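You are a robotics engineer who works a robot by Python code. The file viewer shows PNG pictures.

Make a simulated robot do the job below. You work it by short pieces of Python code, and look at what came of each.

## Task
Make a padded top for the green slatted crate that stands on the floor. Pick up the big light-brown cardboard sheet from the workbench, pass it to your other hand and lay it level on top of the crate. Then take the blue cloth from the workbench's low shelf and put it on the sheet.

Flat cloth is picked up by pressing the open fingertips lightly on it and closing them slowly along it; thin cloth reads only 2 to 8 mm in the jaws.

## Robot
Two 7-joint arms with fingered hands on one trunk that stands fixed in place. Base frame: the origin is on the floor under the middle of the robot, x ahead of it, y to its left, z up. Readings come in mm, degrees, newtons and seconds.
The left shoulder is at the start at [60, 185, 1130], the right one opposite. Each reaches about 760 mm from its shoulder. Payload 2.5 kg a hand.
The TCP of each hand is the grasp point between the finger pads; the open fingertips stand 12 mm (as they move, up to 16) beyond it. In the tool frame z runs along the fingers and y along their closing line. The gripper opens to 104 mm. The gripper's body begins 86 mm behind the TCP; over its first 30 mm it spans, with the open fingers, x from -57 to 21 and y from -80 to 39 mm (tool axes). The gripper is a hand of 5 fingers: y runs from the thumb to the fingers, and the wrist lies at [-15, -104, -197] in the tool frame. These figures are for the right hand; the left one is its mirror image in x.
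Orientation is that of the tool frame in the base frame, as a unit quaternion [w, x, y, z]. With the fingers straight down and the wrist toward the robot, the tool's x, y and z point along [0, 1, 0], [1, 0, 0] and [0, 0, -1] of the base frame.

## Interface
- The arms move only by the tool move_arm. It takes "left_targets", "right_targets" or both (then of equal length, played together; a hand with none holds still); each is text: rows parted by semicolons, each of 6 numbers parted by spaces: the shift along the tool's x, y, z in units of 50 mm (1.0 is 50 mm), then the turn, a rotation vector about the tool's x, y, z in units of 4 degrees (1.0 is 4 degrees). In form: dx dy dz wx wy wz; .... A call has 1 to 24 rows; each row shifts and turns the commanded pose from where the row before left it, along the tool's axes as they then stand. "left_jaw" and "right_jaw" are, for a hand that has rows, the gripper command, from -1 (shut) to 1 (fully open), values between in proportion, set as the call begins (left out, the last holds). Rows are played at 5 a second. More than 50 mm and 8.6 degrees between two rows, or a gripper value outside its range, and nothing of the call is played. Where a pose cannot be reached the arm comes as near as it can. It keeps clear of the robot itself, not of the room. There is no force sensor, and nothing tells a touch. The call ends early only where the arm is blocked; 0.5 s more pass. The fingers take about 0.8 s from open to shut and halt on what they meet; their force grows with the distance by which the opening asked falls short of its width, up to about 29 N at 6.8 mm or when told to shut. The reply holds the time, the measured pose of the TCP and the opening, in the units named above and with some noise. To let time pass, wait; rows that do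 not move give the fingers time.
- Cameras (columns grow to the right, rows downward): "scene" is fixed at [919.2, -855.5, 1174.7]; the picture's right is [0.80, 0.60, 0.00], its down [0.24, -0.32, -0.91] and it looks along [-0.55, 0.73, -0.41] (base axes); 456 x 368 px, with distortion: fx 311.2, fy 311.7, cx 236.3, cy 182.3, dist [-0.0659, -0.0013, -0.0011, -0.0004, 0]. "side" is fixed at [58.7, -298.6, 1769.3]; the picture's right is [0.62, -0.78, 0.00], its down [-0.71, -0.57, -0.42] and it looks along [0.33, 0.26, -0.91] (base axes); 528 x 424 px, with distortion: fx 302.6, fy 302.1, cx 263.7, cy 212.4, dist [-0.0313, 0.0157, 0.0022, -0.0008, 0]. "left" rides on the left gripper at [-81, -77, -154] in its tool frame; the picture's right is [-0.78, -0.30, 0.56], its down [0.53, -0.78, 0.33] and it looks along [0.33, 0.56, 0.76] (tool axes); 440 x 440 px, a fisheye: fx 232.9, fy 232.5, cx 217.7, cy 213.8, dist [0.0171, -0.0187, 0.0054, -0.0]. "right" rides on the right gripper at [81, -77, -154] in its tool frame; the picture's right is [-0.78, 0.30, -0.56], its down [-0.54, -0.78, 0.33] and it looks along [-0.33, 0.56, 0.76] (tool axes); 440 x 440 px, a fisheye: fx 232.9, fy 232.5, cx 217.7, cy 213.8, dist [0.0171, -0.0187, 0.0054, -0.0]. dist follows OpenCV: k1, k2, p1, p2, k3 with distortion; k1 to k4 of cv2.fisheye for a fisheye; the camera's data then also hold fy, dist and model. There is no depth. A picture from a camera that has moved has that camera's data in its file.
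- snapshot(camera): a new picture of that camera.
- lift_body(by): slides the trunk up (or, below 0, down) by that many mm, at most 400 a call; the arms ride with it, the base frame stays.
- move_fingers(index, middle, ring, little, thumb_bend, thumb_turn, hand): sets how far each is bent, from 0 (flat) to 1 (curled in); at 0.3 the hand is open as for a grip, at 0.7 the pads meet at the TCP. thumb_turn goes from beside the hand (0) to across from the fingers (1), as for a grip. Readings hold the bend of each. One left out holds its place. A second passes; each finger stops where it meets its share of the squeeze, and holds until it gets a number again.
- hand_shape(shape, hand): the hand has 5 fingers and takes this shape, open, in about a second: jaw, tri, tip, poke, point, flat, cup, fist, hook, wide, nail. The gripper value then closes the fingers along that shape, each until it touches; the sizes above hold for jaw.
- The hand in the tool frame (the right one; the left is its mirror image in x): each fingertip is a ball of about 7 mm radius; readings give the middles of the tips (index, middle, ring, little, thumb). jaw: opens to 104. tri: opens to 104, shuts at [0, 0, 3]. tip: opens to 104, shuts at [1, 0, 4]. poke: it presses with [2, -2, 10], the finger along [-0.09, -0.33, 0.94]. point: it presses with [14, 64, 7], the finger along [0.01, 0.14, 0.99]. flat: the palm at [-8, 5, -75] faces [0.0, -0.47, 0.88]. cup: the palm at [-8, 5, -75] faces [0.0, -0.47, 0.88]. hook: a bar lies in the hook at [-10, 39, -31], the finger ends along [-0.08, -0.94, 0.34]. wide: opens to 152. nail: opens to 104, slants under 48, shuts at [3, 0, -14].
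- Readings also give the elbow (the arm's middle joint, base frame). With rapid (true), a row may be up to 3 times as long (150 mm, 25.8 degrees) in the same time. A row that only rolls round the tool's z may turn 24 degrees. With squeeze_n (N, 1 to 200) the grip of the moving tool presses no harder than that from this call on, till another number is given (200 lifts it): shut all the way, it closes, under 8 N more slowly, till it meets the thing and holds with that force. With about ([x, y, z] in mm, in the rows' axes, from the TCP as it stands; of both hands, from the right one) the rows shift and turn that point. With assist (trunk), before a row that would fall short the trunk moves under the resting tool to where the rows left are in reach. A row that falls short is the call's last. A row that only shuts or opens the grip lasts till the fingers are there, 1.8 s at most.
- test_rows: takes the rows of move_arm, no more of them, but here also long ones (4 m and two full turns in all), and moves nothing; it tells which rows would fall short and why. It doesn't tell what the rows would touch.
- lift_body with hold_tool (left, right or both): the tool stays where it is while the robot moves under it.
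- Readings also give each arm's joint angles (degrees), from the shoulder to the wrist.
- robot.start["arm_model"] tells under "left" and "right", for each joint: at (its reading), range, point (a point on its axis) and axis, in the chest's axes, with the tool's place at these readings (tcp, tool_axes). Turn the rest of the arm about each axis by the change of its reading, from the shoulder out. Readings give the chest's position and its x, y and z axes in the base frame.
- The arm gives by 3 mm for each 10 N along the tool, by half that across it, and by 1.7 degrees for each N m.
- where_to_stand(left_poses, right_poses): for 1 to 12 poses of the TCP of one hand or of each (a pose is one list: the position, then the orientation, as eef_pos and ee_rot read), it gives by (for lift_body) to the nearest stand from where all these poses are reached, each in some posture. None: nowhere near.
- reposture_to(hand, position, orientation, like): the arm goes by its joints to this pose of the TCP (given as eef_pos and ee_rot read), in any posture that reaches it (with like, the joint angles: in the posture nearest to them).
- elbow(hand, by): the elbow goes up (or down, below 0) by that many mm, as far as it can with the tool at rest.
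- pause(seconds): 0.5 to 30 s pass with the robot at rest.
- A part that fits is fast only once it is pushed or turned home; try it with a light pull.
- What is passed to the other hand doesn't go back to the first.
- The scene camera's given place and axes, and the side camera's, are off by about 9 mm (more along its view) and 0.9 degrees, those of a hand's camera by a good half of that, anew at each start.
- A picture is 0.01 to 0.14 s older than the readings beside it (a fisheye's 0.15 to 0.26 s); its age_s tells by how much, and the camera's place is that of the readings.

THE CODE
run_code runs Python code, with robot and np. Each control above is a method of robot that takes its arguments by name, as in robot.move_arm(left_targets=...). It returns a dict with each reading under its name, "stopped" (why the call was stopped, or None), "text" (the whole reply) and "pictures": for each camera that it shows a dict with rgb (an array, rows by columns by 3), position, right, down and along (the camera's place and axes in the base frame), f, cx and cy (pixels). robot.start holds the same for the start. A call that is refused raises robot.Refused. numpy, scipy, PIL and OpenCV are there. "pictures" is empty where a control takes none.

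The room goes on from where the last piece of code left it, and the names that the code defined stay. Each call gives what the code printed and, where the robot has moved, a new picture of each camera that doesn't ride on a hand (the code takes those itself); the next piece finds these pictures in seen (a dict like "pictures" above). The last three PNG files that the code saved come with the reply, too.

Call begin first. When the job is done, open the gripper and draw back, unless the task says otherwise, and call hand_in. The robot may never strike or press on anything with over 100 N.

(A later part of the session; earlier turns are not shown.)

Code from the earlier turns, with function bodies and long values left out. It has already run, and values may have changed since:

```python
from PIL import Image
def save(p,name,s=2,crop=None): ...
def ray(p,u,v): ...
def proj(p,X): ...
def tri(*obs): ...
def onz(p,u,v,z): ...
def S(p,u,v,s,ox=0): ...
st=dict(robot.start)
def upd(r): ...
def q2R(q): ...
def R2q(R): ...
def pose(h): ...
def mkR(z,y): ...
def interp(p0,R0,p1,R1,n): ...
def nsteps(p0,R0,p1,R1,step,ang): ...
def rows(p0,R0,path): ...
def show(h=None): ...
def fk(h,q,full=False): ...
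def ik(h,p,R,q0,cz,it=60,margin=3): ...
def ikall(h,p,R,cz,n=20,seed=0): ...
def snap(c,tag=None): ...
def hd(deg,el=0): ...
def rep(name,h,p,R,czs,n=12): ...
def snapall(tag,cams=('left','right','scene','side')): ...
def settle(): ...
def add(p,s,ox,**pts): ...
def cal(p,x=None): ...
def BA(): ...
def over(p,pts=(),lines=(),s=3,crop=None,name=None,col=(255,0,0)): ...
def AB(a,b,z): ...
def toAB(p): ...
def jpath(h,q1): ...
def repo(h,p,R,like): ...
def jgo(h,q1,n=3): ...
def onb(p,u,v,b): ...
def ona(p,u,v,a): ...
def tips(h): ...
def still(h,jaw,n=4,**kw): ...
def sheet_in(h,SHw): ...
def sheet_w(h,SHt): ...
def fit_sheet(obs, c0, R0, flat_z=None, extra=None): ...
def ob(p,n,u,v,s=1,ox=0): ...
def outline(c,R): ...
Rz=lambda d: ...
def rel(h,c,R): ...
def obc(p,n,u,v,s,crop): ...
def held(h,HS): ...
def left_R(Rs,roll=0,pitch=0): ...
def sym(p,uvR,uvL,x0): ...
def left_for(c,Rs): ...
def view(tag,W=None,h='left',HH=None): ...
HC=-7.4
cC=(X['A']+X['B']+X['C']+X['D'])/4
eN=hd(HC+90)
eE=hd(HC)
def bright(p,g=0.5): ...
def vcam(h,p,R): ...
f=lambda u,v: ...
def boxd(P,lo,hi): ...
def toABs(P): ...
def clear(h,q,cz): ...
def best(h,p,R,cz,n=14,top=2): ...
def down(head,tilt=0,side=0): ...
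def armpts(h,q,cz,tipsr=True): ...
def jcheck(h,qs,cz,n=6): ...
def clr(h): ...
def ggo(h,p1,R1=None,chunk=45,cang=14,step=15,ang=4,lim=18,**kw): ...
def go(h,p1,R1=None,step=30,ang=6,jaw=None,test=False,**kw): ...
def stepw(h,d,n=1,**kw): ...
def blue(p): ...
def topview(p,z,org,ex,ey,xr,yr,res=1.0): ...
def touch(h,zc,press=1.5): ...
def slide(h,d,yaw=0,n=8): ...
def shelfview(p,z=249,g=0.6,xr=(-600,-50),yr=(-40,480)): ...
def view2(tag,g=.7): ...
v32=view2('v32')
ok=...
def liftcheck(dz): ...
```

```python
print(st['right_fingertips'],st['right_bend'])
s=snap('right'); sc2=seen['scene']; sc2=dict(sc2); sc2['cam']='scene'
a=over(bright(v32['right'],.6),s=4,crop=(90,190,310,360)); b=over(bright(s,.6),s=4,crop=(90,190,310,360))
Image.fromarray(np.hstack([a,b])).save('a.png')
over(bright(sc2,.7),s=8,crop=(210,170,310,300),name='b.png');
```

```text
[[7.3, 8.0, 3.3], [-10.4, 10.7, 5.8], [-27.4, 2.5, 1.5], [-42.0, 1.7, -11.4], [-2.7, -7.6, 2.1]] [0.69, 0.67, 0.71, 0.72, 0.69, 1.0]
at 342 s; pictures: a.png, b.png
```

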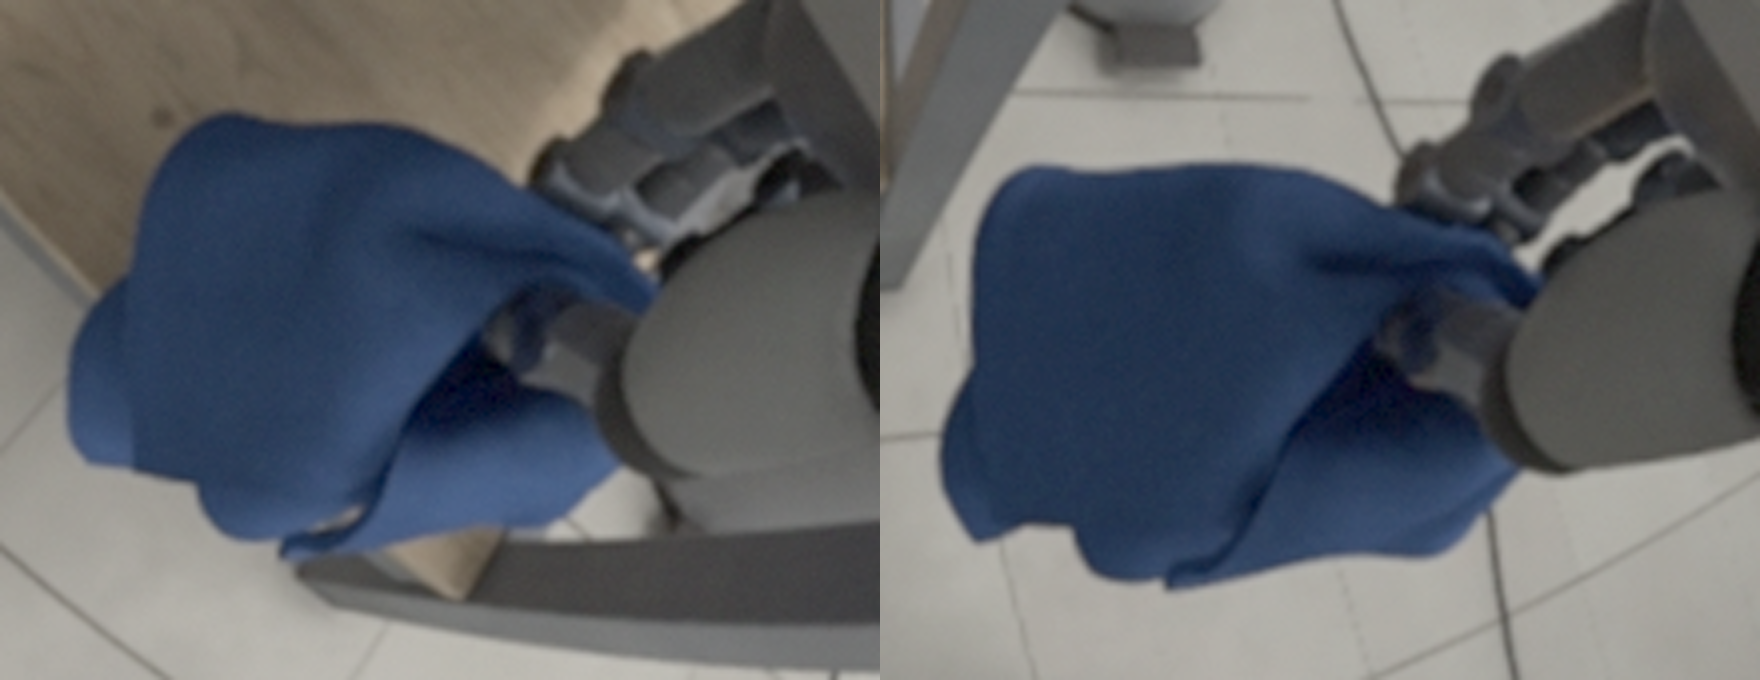

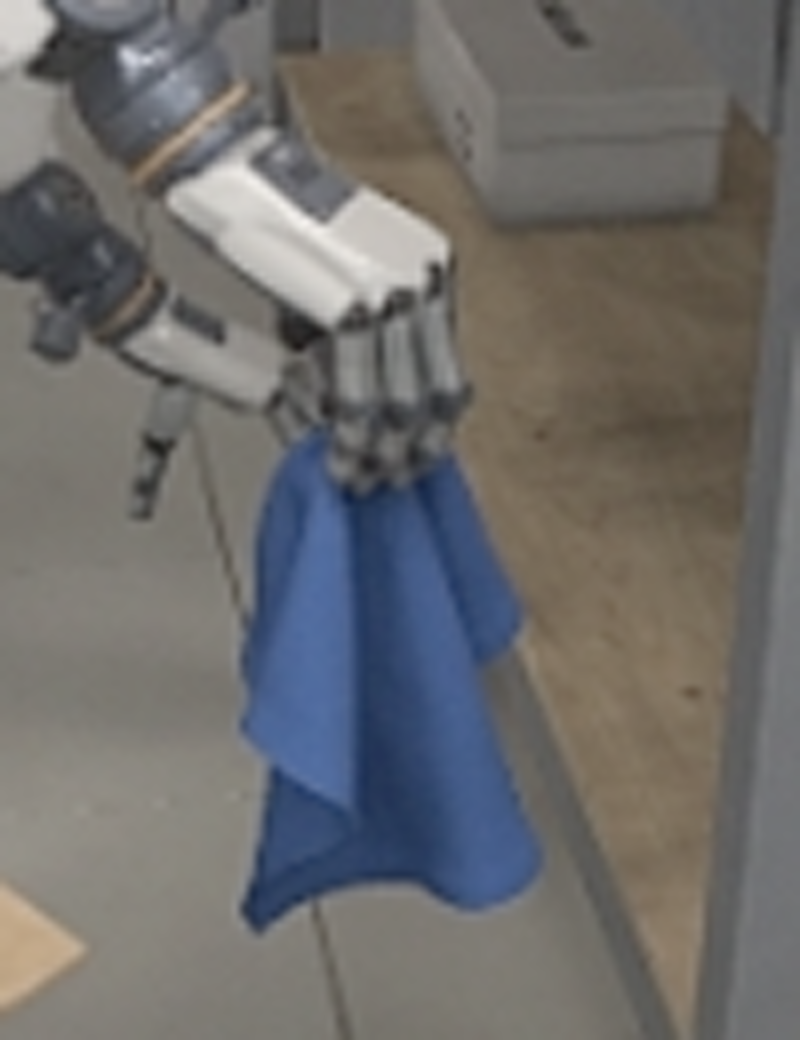

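```python
def EN(e,n,z): p=cC+eE*e+eN*n; p[2]=z; return p
def toEN(p): p=np.array(p,float); return np.array([(p-cC)@eE,(p-cC)@eN,p[2]]).round(1)
r=upd(robot.lift_body(by=110)); r=upd(robot.lift_body(by=110)); print(st['chest position'],st['right_width'],pose('right')[0])
r=go('right',EN(120,-30,830),down(10,0),test=True)
if 'every row' in r['text']:
    go('right',EN(120,-30,830),down(10,0),step=18,ang=3)
    r=upd(robot.lift_body(by=130,hold_tool='right')); print(r['stopped'])
show(); print(clr('left'),clr('right'))
go('right',EN(-190,0,810),down(10,0),test=True)
v33=view2('v33')
```

```text
[-1.1, 0.2, 1023.6] 0.0 [ 440.7 -111.7  850.7]
every row is in reach
None
left p [118.4 219.9 660.5] z [ 0.07  0.05 -1.  ] y [0.82 0.57 0.09] w 96.0 q [-63.8, 14.4, -14.6, 117.4, -64.5, -43.9, 98.0] el [-167.4, 246.2, 1019.4]
right p [ 314.2 -442.4  829.8] z [ 0. -0. -1.] y [ 0.98  0.18 -0.  ] w 0.0 q [81.1, 108.9, -111.2, 105.7, 101.7, -25.4, -25.9] el [-13.2, -443.4, 1154.6]
chest [-0.3, -0.6, 1151.8] t 354.8
{'chest': 48, 'bench': 65, 'sheet': 447} {'chest': 108, 'bench': 390, 'sheet': 355}
right hand would fall short: row 8, 9, 10, 11 (row 8: the arm would meet the robot's body; short by 7.0 mm and 0.0 degrees; another posture of the arm reaches the last pose; with assist the robot looks for a place from which the rows are in reach)
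at 355 s; pictures: scene, side, a.png, b.png
```

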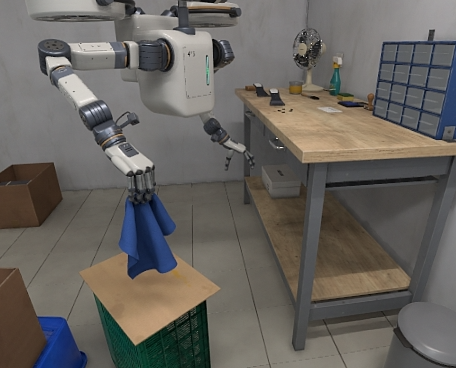

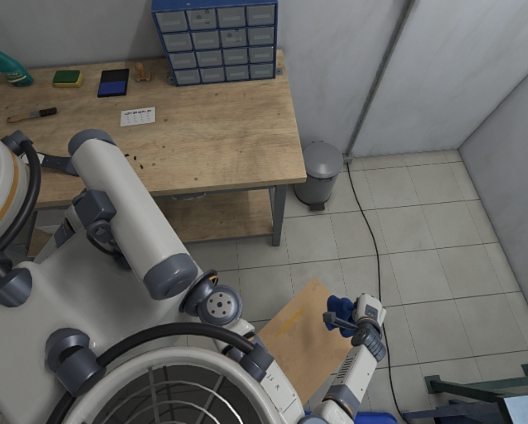

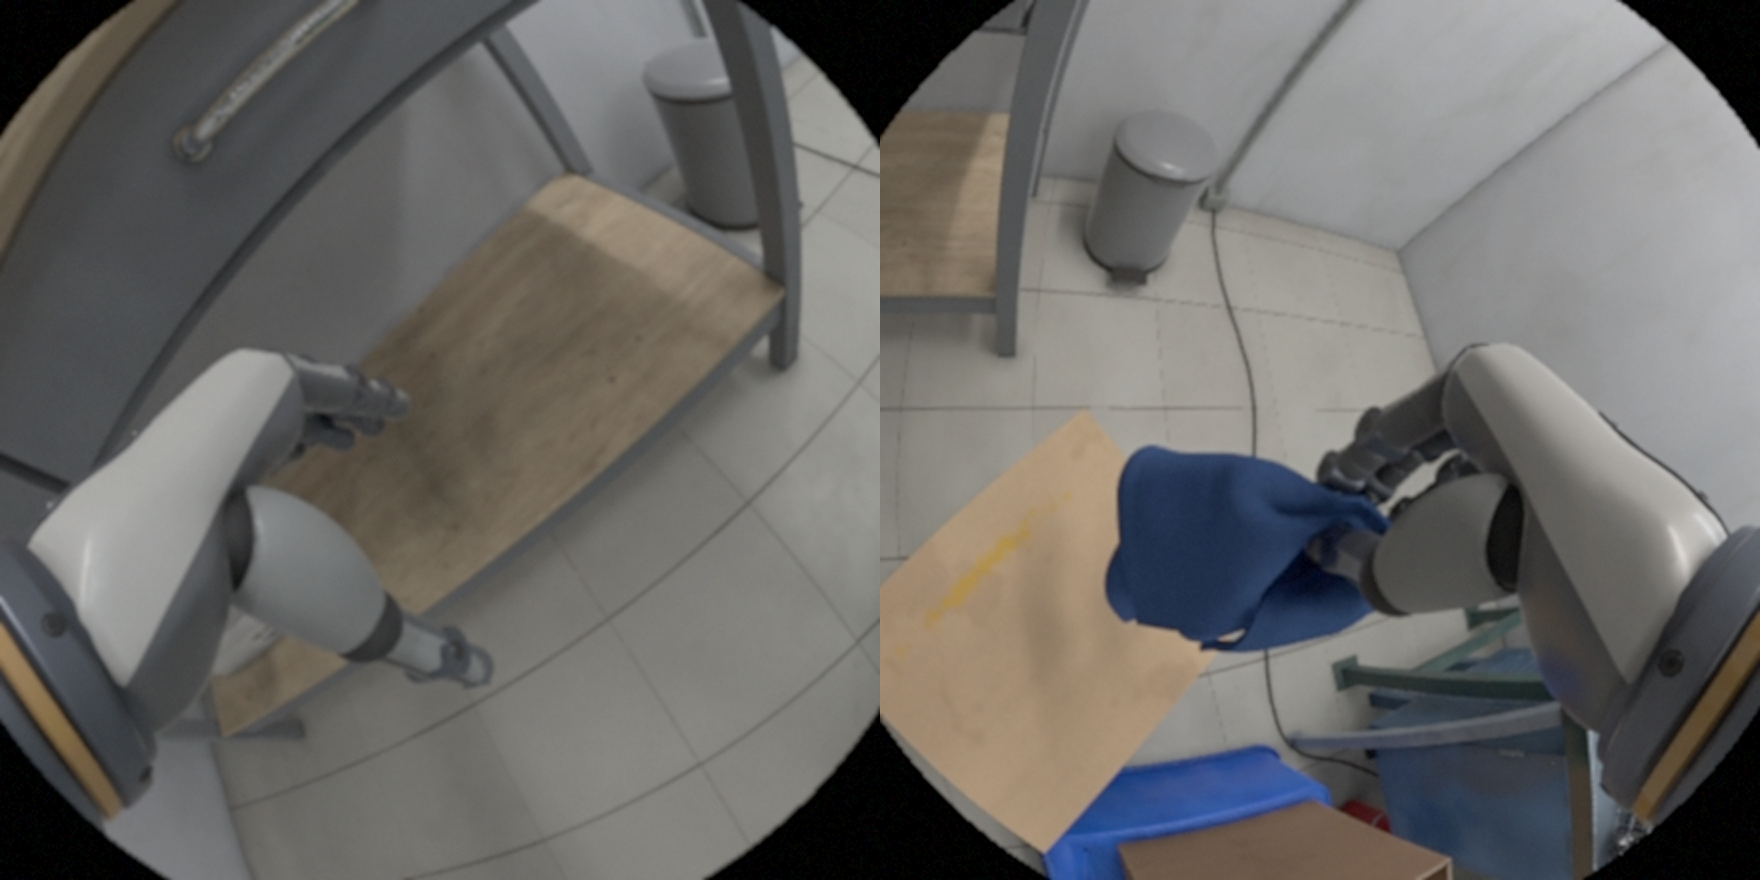

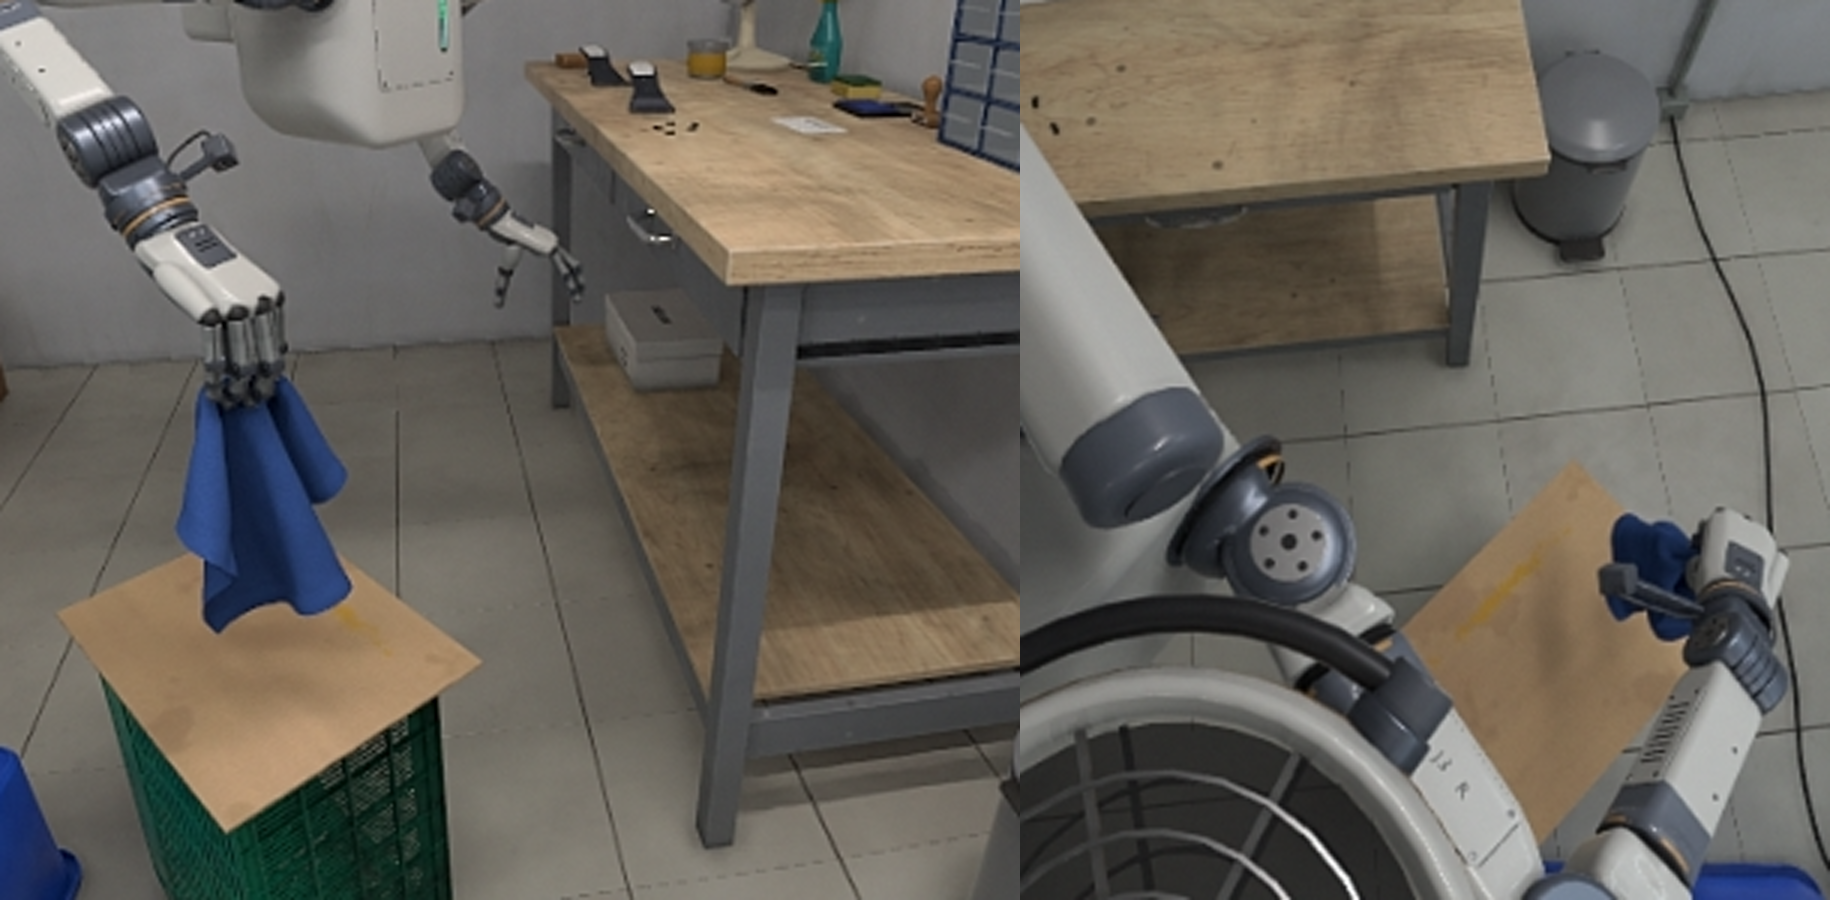

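```python
def testpath(h,wps,step=45,ang=8):
    p,R=pose(h); p0,R0=p,R; path=[]
    for p1,R1 in wps:
        path+=interp(p,R,np.array(p1,float),R1,nsteps(p,R,np.array(p1,float),R1,step,ang)); p,R=np.array(p1,float),R1
    r=robot.test_rows(**{h+'_targets':'; '.join(rows(p0,R0,path))}); t=r['text'].split('\n'+h+' fingertips')[0]; print(len(path),t); return 'every row' in t
for tl in (-15,-30):
    for hh in (-7,-30):
        print(tl,hh,end=' '); testpath('right',[(EN(-200,0,810),down(hh,tl))])
r=upd(robot.elbow(hand='right',by=-90)); show('right')
for tl in (0,-20):
    print(tl,end=' '); testpath('right',[(EN(-200,0,810),down(-7,tl))])
```

```text
-15 -7 8 right hand would fall short: row 6, 7, 8 (row 6: the arm would meet the robot's body; short by 18.0 mm and 1.0 degrees; another posture of the arm reaches the last pose; with assist the robot looks for a place from which the rows are in reach)
-15 -30 8 right hand would fall short: row 6, 7, 8 (row 6: the arm would meet the robot's body; short by 22.0 mm and 3.0 degrees; another posture of the arm reaches the last pose; with assist the robot looks for a place from which the rows are in reach)
-30 -7 8 right hand would fall short: row 7, 8 (row 7: the arm would meet the robot's body; short by 10.0 mm and 1.0 degrees; another posture of the arm reaches the last pose; with assist the robot looks for a place from which the rows are in reach)
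-30 -30 8 right hand would fall short: row 7, 8 (row 7: the arm would meet the robot's body; short by 14.0 mm and 2.0 degrees; another posture of the arm reaches the last pose; with assist the robot looks for a place from which the rows are in reach)
right p [ 314.3 -443.9  831.1] z [ 0. -0. -1.] y [ 0.98  0.18 -0.  ] w 0.0 q [126.7, 122.5, -134.6, 105.6, 82.8, -49.0, -24.4] el [-38.4, -419.1, 1063.4]
chest [0.3, 0.4, 1155.0] t 359.3
0 8 right hand would fall short: row 6, 7, 8 (row 6: the arm would meet the robot's body; short by 33.0 mm and 2.0 degrees; another posture of the arm reaches the last pose; with assist the robot looks for a place from which the rows are in reach)
-20 8 right hand would fall short: row 6, 7, 8 (row 6: the arm would meet the robot's body; short by 8.0 mm and 1.0 degrees; another posture of the arm reaches the last pose; with assist the robot looks for a place from which the rows are in reach)
at 360 s; pictures: scene, side
```

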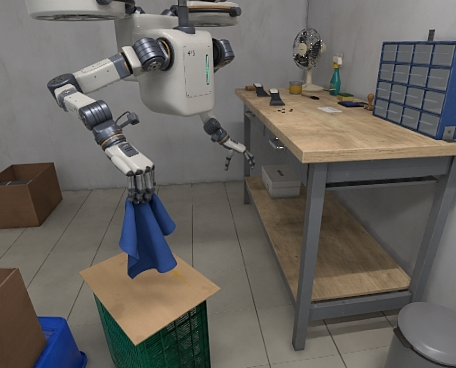

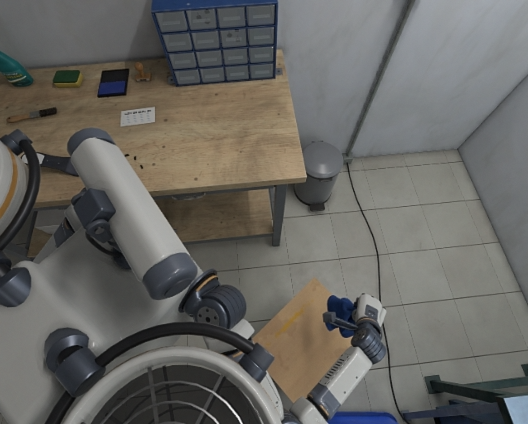

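```python
cz=st['chest position'][2]; q0=np.array(st['right_joint angles']); p,R=pose('right')
qa,e=ik('right',p,R,[-45,58,45,106,83,-49,-24],cz); print(qa.round(),e)
jcheck('right',[q0,qa],cz,8)
qb,e=ik('right',EN(-200,0,810),down(-7,-10),qa,cz); print(qb.round(),e,clear('right',qb,cz))
```

```text
[-50.  56.  45. 105.  81. -52. -25.] 0.00040556971563717224
[105, 114, -112, 106, 83, -49, -25] [ 315. -499.  886.] el [ -29. -439. 1124.] {'chest': 106, 'bench': 432, 'sheet': 407}
[83, 106, -90, 106, 82, -50, -25] [ 353. -498.  926.] el [   6. -450. 1162.] {'chest': 109, 'bench': 410, 'sheet': 442}
[61, 97, -67, 106, 82, -50, -25] [ 398. -455.  934.] el [  49. -455. 1170.] {'chest': 111, 'bench': 350, 'sheet': 450}
[39, 89, -45, 105, 82, -51, -25] [ 428. -395.  917.] el [  83. -455. 1149.] {'chest': 110, 'bench': 281, 'sheet': 438}
[17, 81, -23, 105, 82, -51, -25] [ 436. -348.  892.] el [  92. -450. 1111.] {'chest': 109, 'bench': 234, 'sheet': 418}
[-6, 72, 0, 105, 82, -51, -25] [ 422. -335.  867.] el [  72. -442. 1071.] {'chest': 107, 'bench': 233, 'sheet': 395}
[-28, 64, 22, 105, 82, -52, -25] [ 384. -369.  843.] el [  25. -431. 1047.] {'chest': 103, 'bench': 286, 'sheet': 371}
[-50, 56, 45, 105, 81, -52, -25] [ 314. -444.  831.] el [ -38. -416. 1052.] {'chest': 99, 'bench': 391, 'sheet': 357}
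[-63. -13.  76. 128.  79. -76. -58.] 0.0014370461838858297 {'chest': 5, 'bench': 480, 'sheet': 327}
at 360 s; pictures: none, as the robot has not moved
```

```python
HN=HC-90
for n0 in (200,170):
    for tl in (0,-15):
        print(n0,tl,end=' '); testpath('right',[(EN(80,60,825),down(-45,tl)),(EN(0,n0,810),down(HN,tl))])
print('full',end=' '); testpath('right',[(EN(0,190,810),down(HN,0)),(EN(0,-110,560),down(HN,0))],step=60,ang=12)
best('right',EN(0,190,810),down(HN,0),cz,n=12,top=3); best('right',EN(0,-110,487),down(HN,0),1050,n=12,top=3);
```

```text
200 0 14 right hand would fall short: row 12, 13, 14 (row 12: joint 6, 7 at its end (1 is at the shoulder); short by 4.0 mm and 1.0 degrees; another posture of the arm reaches the last pose; with assist the robot looks for a place from which the rows are in reach)
200 -15 15 right hand would fall short: row 15 (row 15: joint 4, 6, 7 at its end (1 is at the shoulder); short by 6.0 mm and 2.0 degrees; another posture of the arm reaches the last pose; with assist the robot looks for a place from which the rows are in reach)
170 0 14 right hand would fall short: row 13, 14 (row 13: joint 6, 7 at its end (1 is at the shoulder); short by 14.0 mm and 5.0 degrees; another posture of the arm reaches the last pose; with assist the robot looks for a place from which the rows are in reach)
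170 -15 15 every row is in reach
full 16 right hand would fall short: row 5, 6, 7, 8, 9, 10 (row 5: joint 3, 4 at its end (1 is at the shoulder); short by 14.0 mm and 6.0 degrees; another posture of the arm reaches the last pose; with assist the robot looks for a place from which the rows are in reach)
    right cz 1155.0 mar 4 [72, 42, -115, 136, -115, 111, 20] el [ 260. -353. 1082.] {'chest': 86, 'bench': 215, 'sheet': 336}
    right cz 1155.0 mar 3 [71, 42, -114, 136, 65, -112, -160] el [ 258. -354. 1080.] {'chest': 86, 'bench': 215, 'sheet': 336}
    right cz 1155.0 mar 3 [-23, -20, -14, 136, 114, 111, -104] el [-20. -90. 914.] {'chest': -40, 'bench': 215, 'sheet': 336}
    right cz 1050 mar 11 [-7, 1, 52, 76, 153, 49, -119] el [  42. -207.  781.] {'chest': 36, 'bench': 406, 'sheet': 13}
    right cz 1050 mar 3 [53, 10, 144, 76, 2, -17, -72] el [ 260. -245.  878.] {'chest': 59, 'bench': 293, 'sheet': 13}
    right cz 1050 mar 3 [53, 10, 144, 76, 3, -17, -72] el [ 260. -245.  878.] {'chest': 59, 'bench': 293, 'sheet': 13}
at 362 s; pictures: scene, side
```

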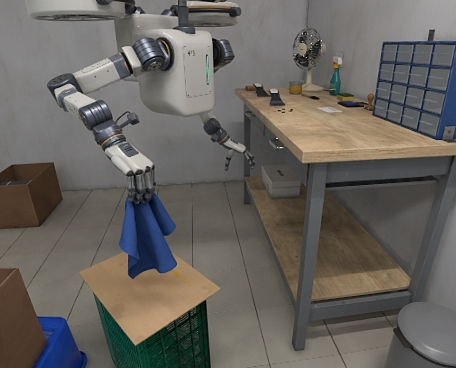

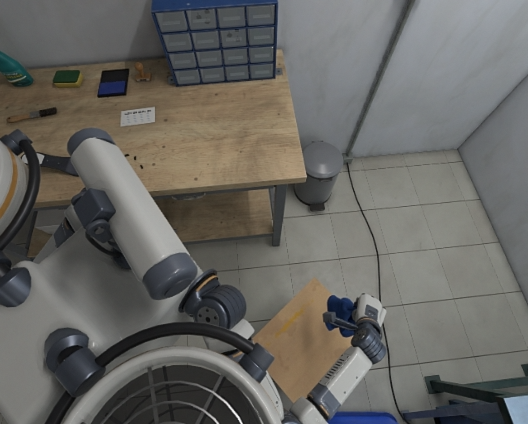

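```python
HS_=HC+90
for tl in (-10,-25):
    for hh in (HS_,60):
        print(tl,round(hh),end=' '); testpath('right',[(EN(0,-190,810),down(hh,tl))],step=45,ang=8)
        print('   full',end=' '); testpath('right',[(EN(0,-190,810),down(hh,tl)),(EN(0,-100,680),down(hh,tl)),(EN(0,107,590),down(hh,0))],step=60,ang=12)
best('right',EN(0,-190,810),down(HS_,-20),cz,n=12,top=3); best('right',EN(0,107,487),down(HS_,0),1050,n=12,top=3);
```

```text
-10 83 10 every row is in reach
   full 14 every row is in reach
-10 60 7 every row is in reach
   full 12 right hand would fall short: row 10, 11, 12 (row 10: joint 2, 3 at its end (1 is at the shoulder); short by 38.0 mm and 1.0 degrees; another posture of the arm reaches the last pose; with assist the robot looks for a place from which the rows are in reach)
-25 83 10 every row is in reach
   full 14 every row is in reach
-25 60 7 every row is in reach
   full 12 every row is in reach
    right cz 1155.0 mar 21 [-38, 64, 44, 65, -96, 94, 55] el [   7. -434. 1064.] {'chest': 104, 'bench': 506, 'sheet': 318}
    right cz 1155.0 mar 19 [105, 52, 128, 64, 53, 69, -3] el [ 211. -408. 1182.] {'chest': 101, 'bench': 478, 'sheet': 318}
    right cz 1155.0 mar 11 [-55, 71, 45, 65, 99, -85, -125] el [   6. -445. 1100.] {'chest': 107, 'bench': 512, 'sheet': 318}
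    right cz 1050 mar 51 [-15, 49, -21, 72, -80, 53, 66] el [  31. -384.  868.] {'chest': 89, 'bench': 375, 'sheet': 13}
    right cz 1050 mar 48 [-18, 40, -7, 73, 88, -63, -113] el [  15. -358.  846.] {'chest': 81, 'bench': 375, 'sheet': 13}
    right cz 1050 mar 4 [27, -7, 96, 73, -21, -102, -168] el [ 182. -172.  809.] {'chest': 30, 'bench': 301, 'sheet': 13}
at 364 s; pictures: scene, side
```

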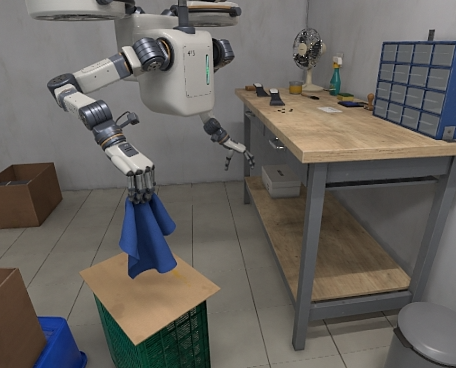

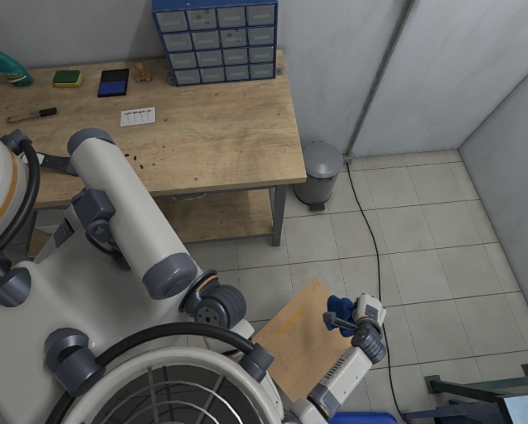

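```python
ok=testpath('right',[(EN(0,-100,825),down(HS_,-10)),(EN(0,-185,805),down(HS_,-15))],step=45,ang=8)
if ok:
    go('right',EN(0,-100,825),down(HS_,-10),step=15,ang=4); show('right')
    r=upd(robot.lift_body(by=-75,hold_tool='right')); print(r['stopped'])
    ok=testpath('right',[(EN(0,-185,805),down(HS_,-15)),(EN(0,-110,670),down(HS_,-10)),(EN(0,107,490),down(HS_,0))],step=40,ang=8)
    if ok: go('right',EN(0,-185,805),down(HS_,-15),step=12,ang=3)
settle(); show('right'); print(st['right_fingertips'])
v34=view2('v34')
```

```text
12 every row is in reach
right p [ 187.7 -497.3  824. ] z [-0.03 -0.17 -0.99] y [ 0.13  0.98 -0.17] w 0.0 q [122.3, 116.7, -128.6, 83.2, 102.5, -89.5, -112.3] el [-24.4, -430.6, 1091.0]
chest [0.1, 0.6, 1155.2] t 370.7
None
15 every row is in reach
right p [ 175.5 -583.8  805.5] z [-0.03 -0.26 -0.97] y [ 0.12  0.96 -0.26] w 0.0 q [113.5, 107.7, -113.9, 64.6, 102.4, -98.0, -123.9] el [3.7, -448.1, 1043.5]
chest [-1.0, -0.6, 1076.7] t 375.2
[[6.6, 8.7, 5.9], [-10.7, 7.2, 4.2], [-27.3, 1.3, -0.6], [-42.0, 1.7, -11.4], [1.7, -7.3, 3.4]]
at 376 s; pictures: scene, side, a.png, b.png
```

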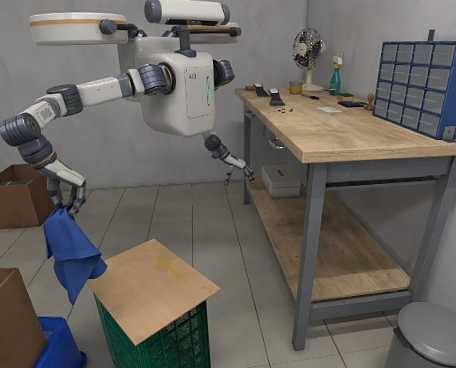

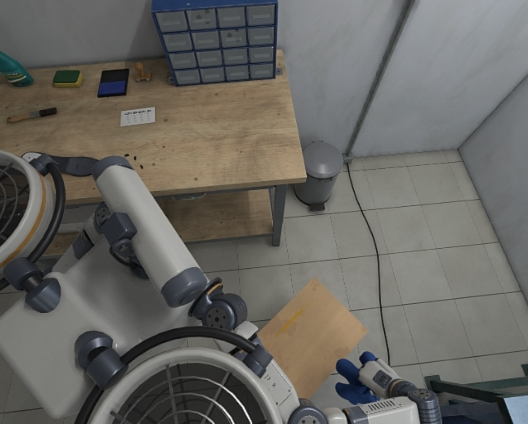

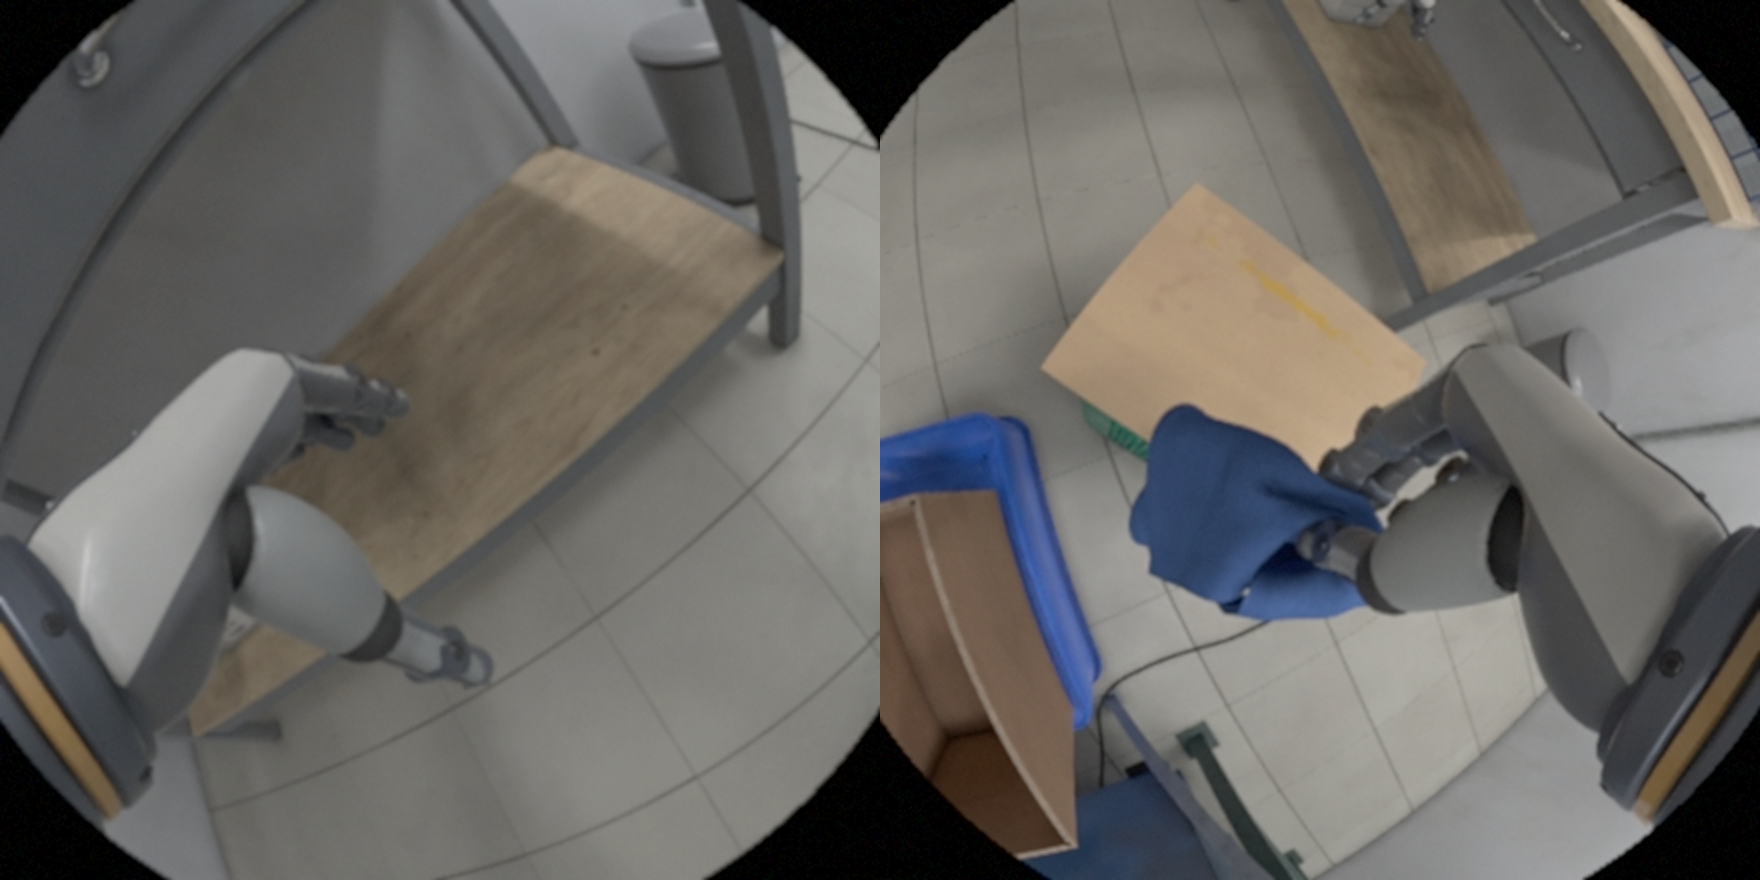

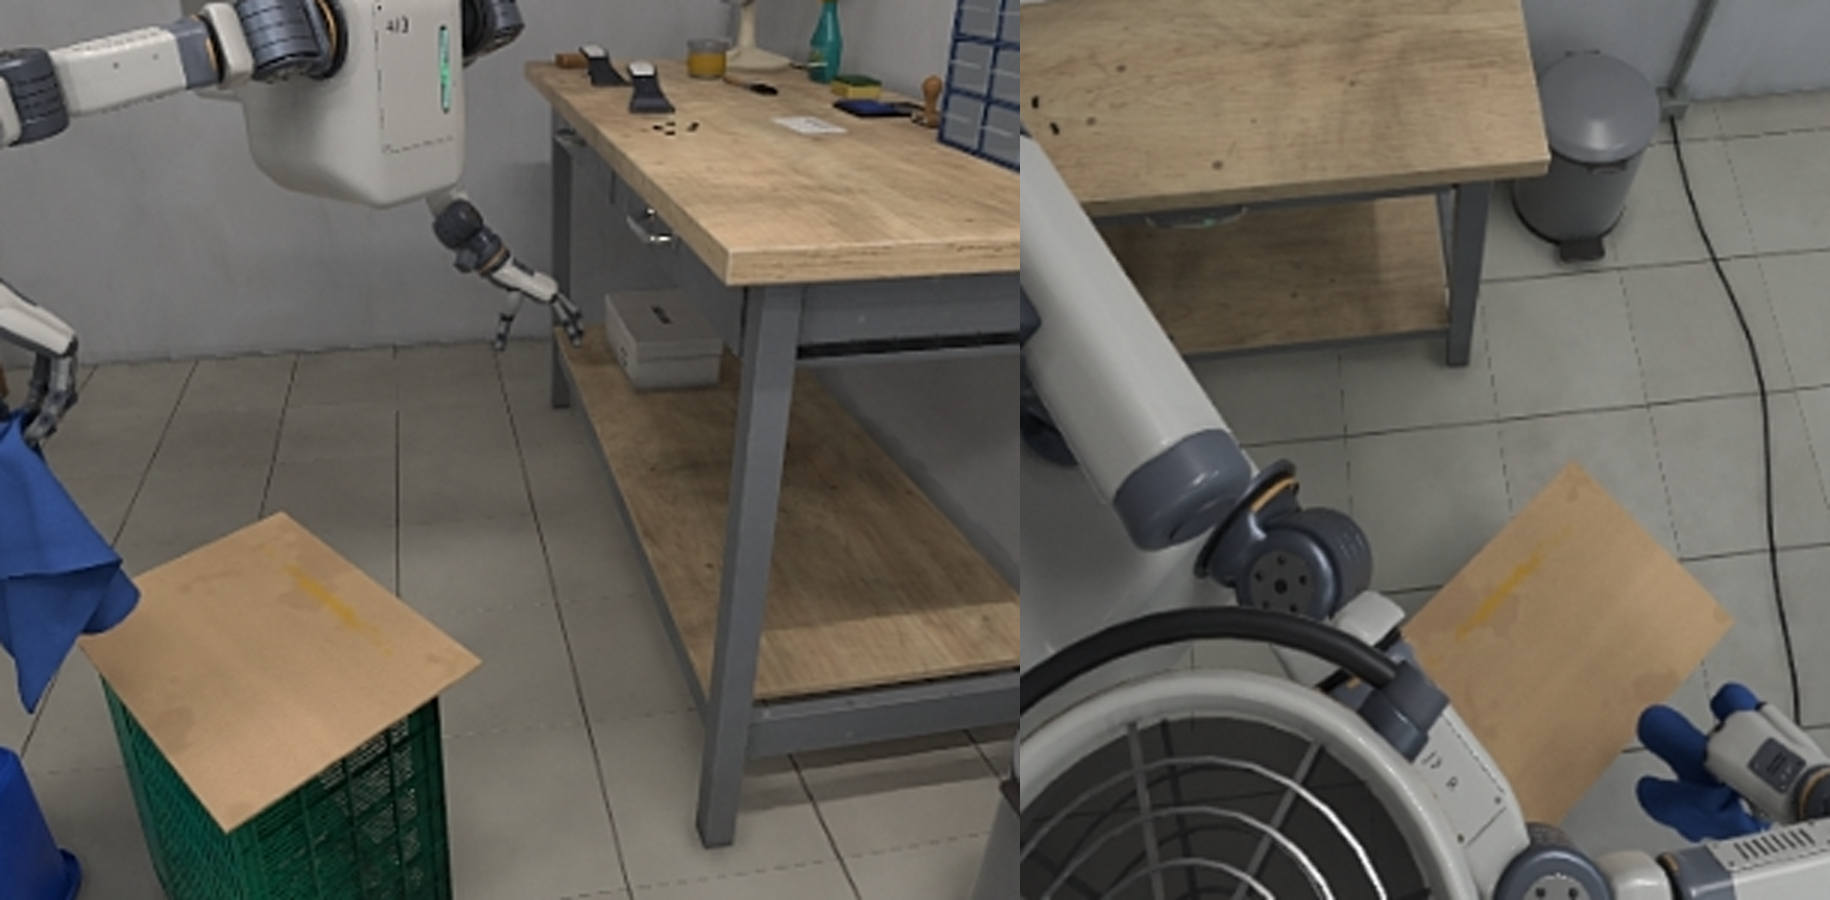

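```python
ok=testpath('right',[(EN(0,-200,790),down(HS_,-15)),(EN(0,-195,725),down(HS_,-15)),(EN(0,-100,640),down(HS_,-10)),(EN(0,0,560),down(HS_,-5)),(EN(0,107,490),down(HS_,0))],step=40,ang=8)
if ok:
    go('right',EN(0,-200,790),down(HS_,-15),step=10); go('right',EN(0,-195,725),down(HS_,-15),step=10); sA=snap('scene')
    go('right',EN(0,-100,640),down(HS_,-10),step=10); sB=snap('scene')
    go('right',EN(0,-10,570),down(HS_,-5),step=10); settle(); show('right')
    v35=view2('v35')
    Image.fromarray(np.hstack([over(s,s=4,crop=(20,190,240,368)) for s in (sA,sB)])).save('c.png')
```

```text
15 every row is in reach
right p [ 199.6 -410.   569.2] z [-0.01 -0.09 -1.  ] y [ 0.13  0.99 -0.09] w 0.0 q [43.8, 76.0, -114.5, 69.3, 165.1, -42.5, -146.9] el [108.1, -442.9, 1014.5]
chest [-0.4, 0.5, 1078.5] t 387.4
at 388 s; pictures: scene, side, a.png, b.png, c.png
```

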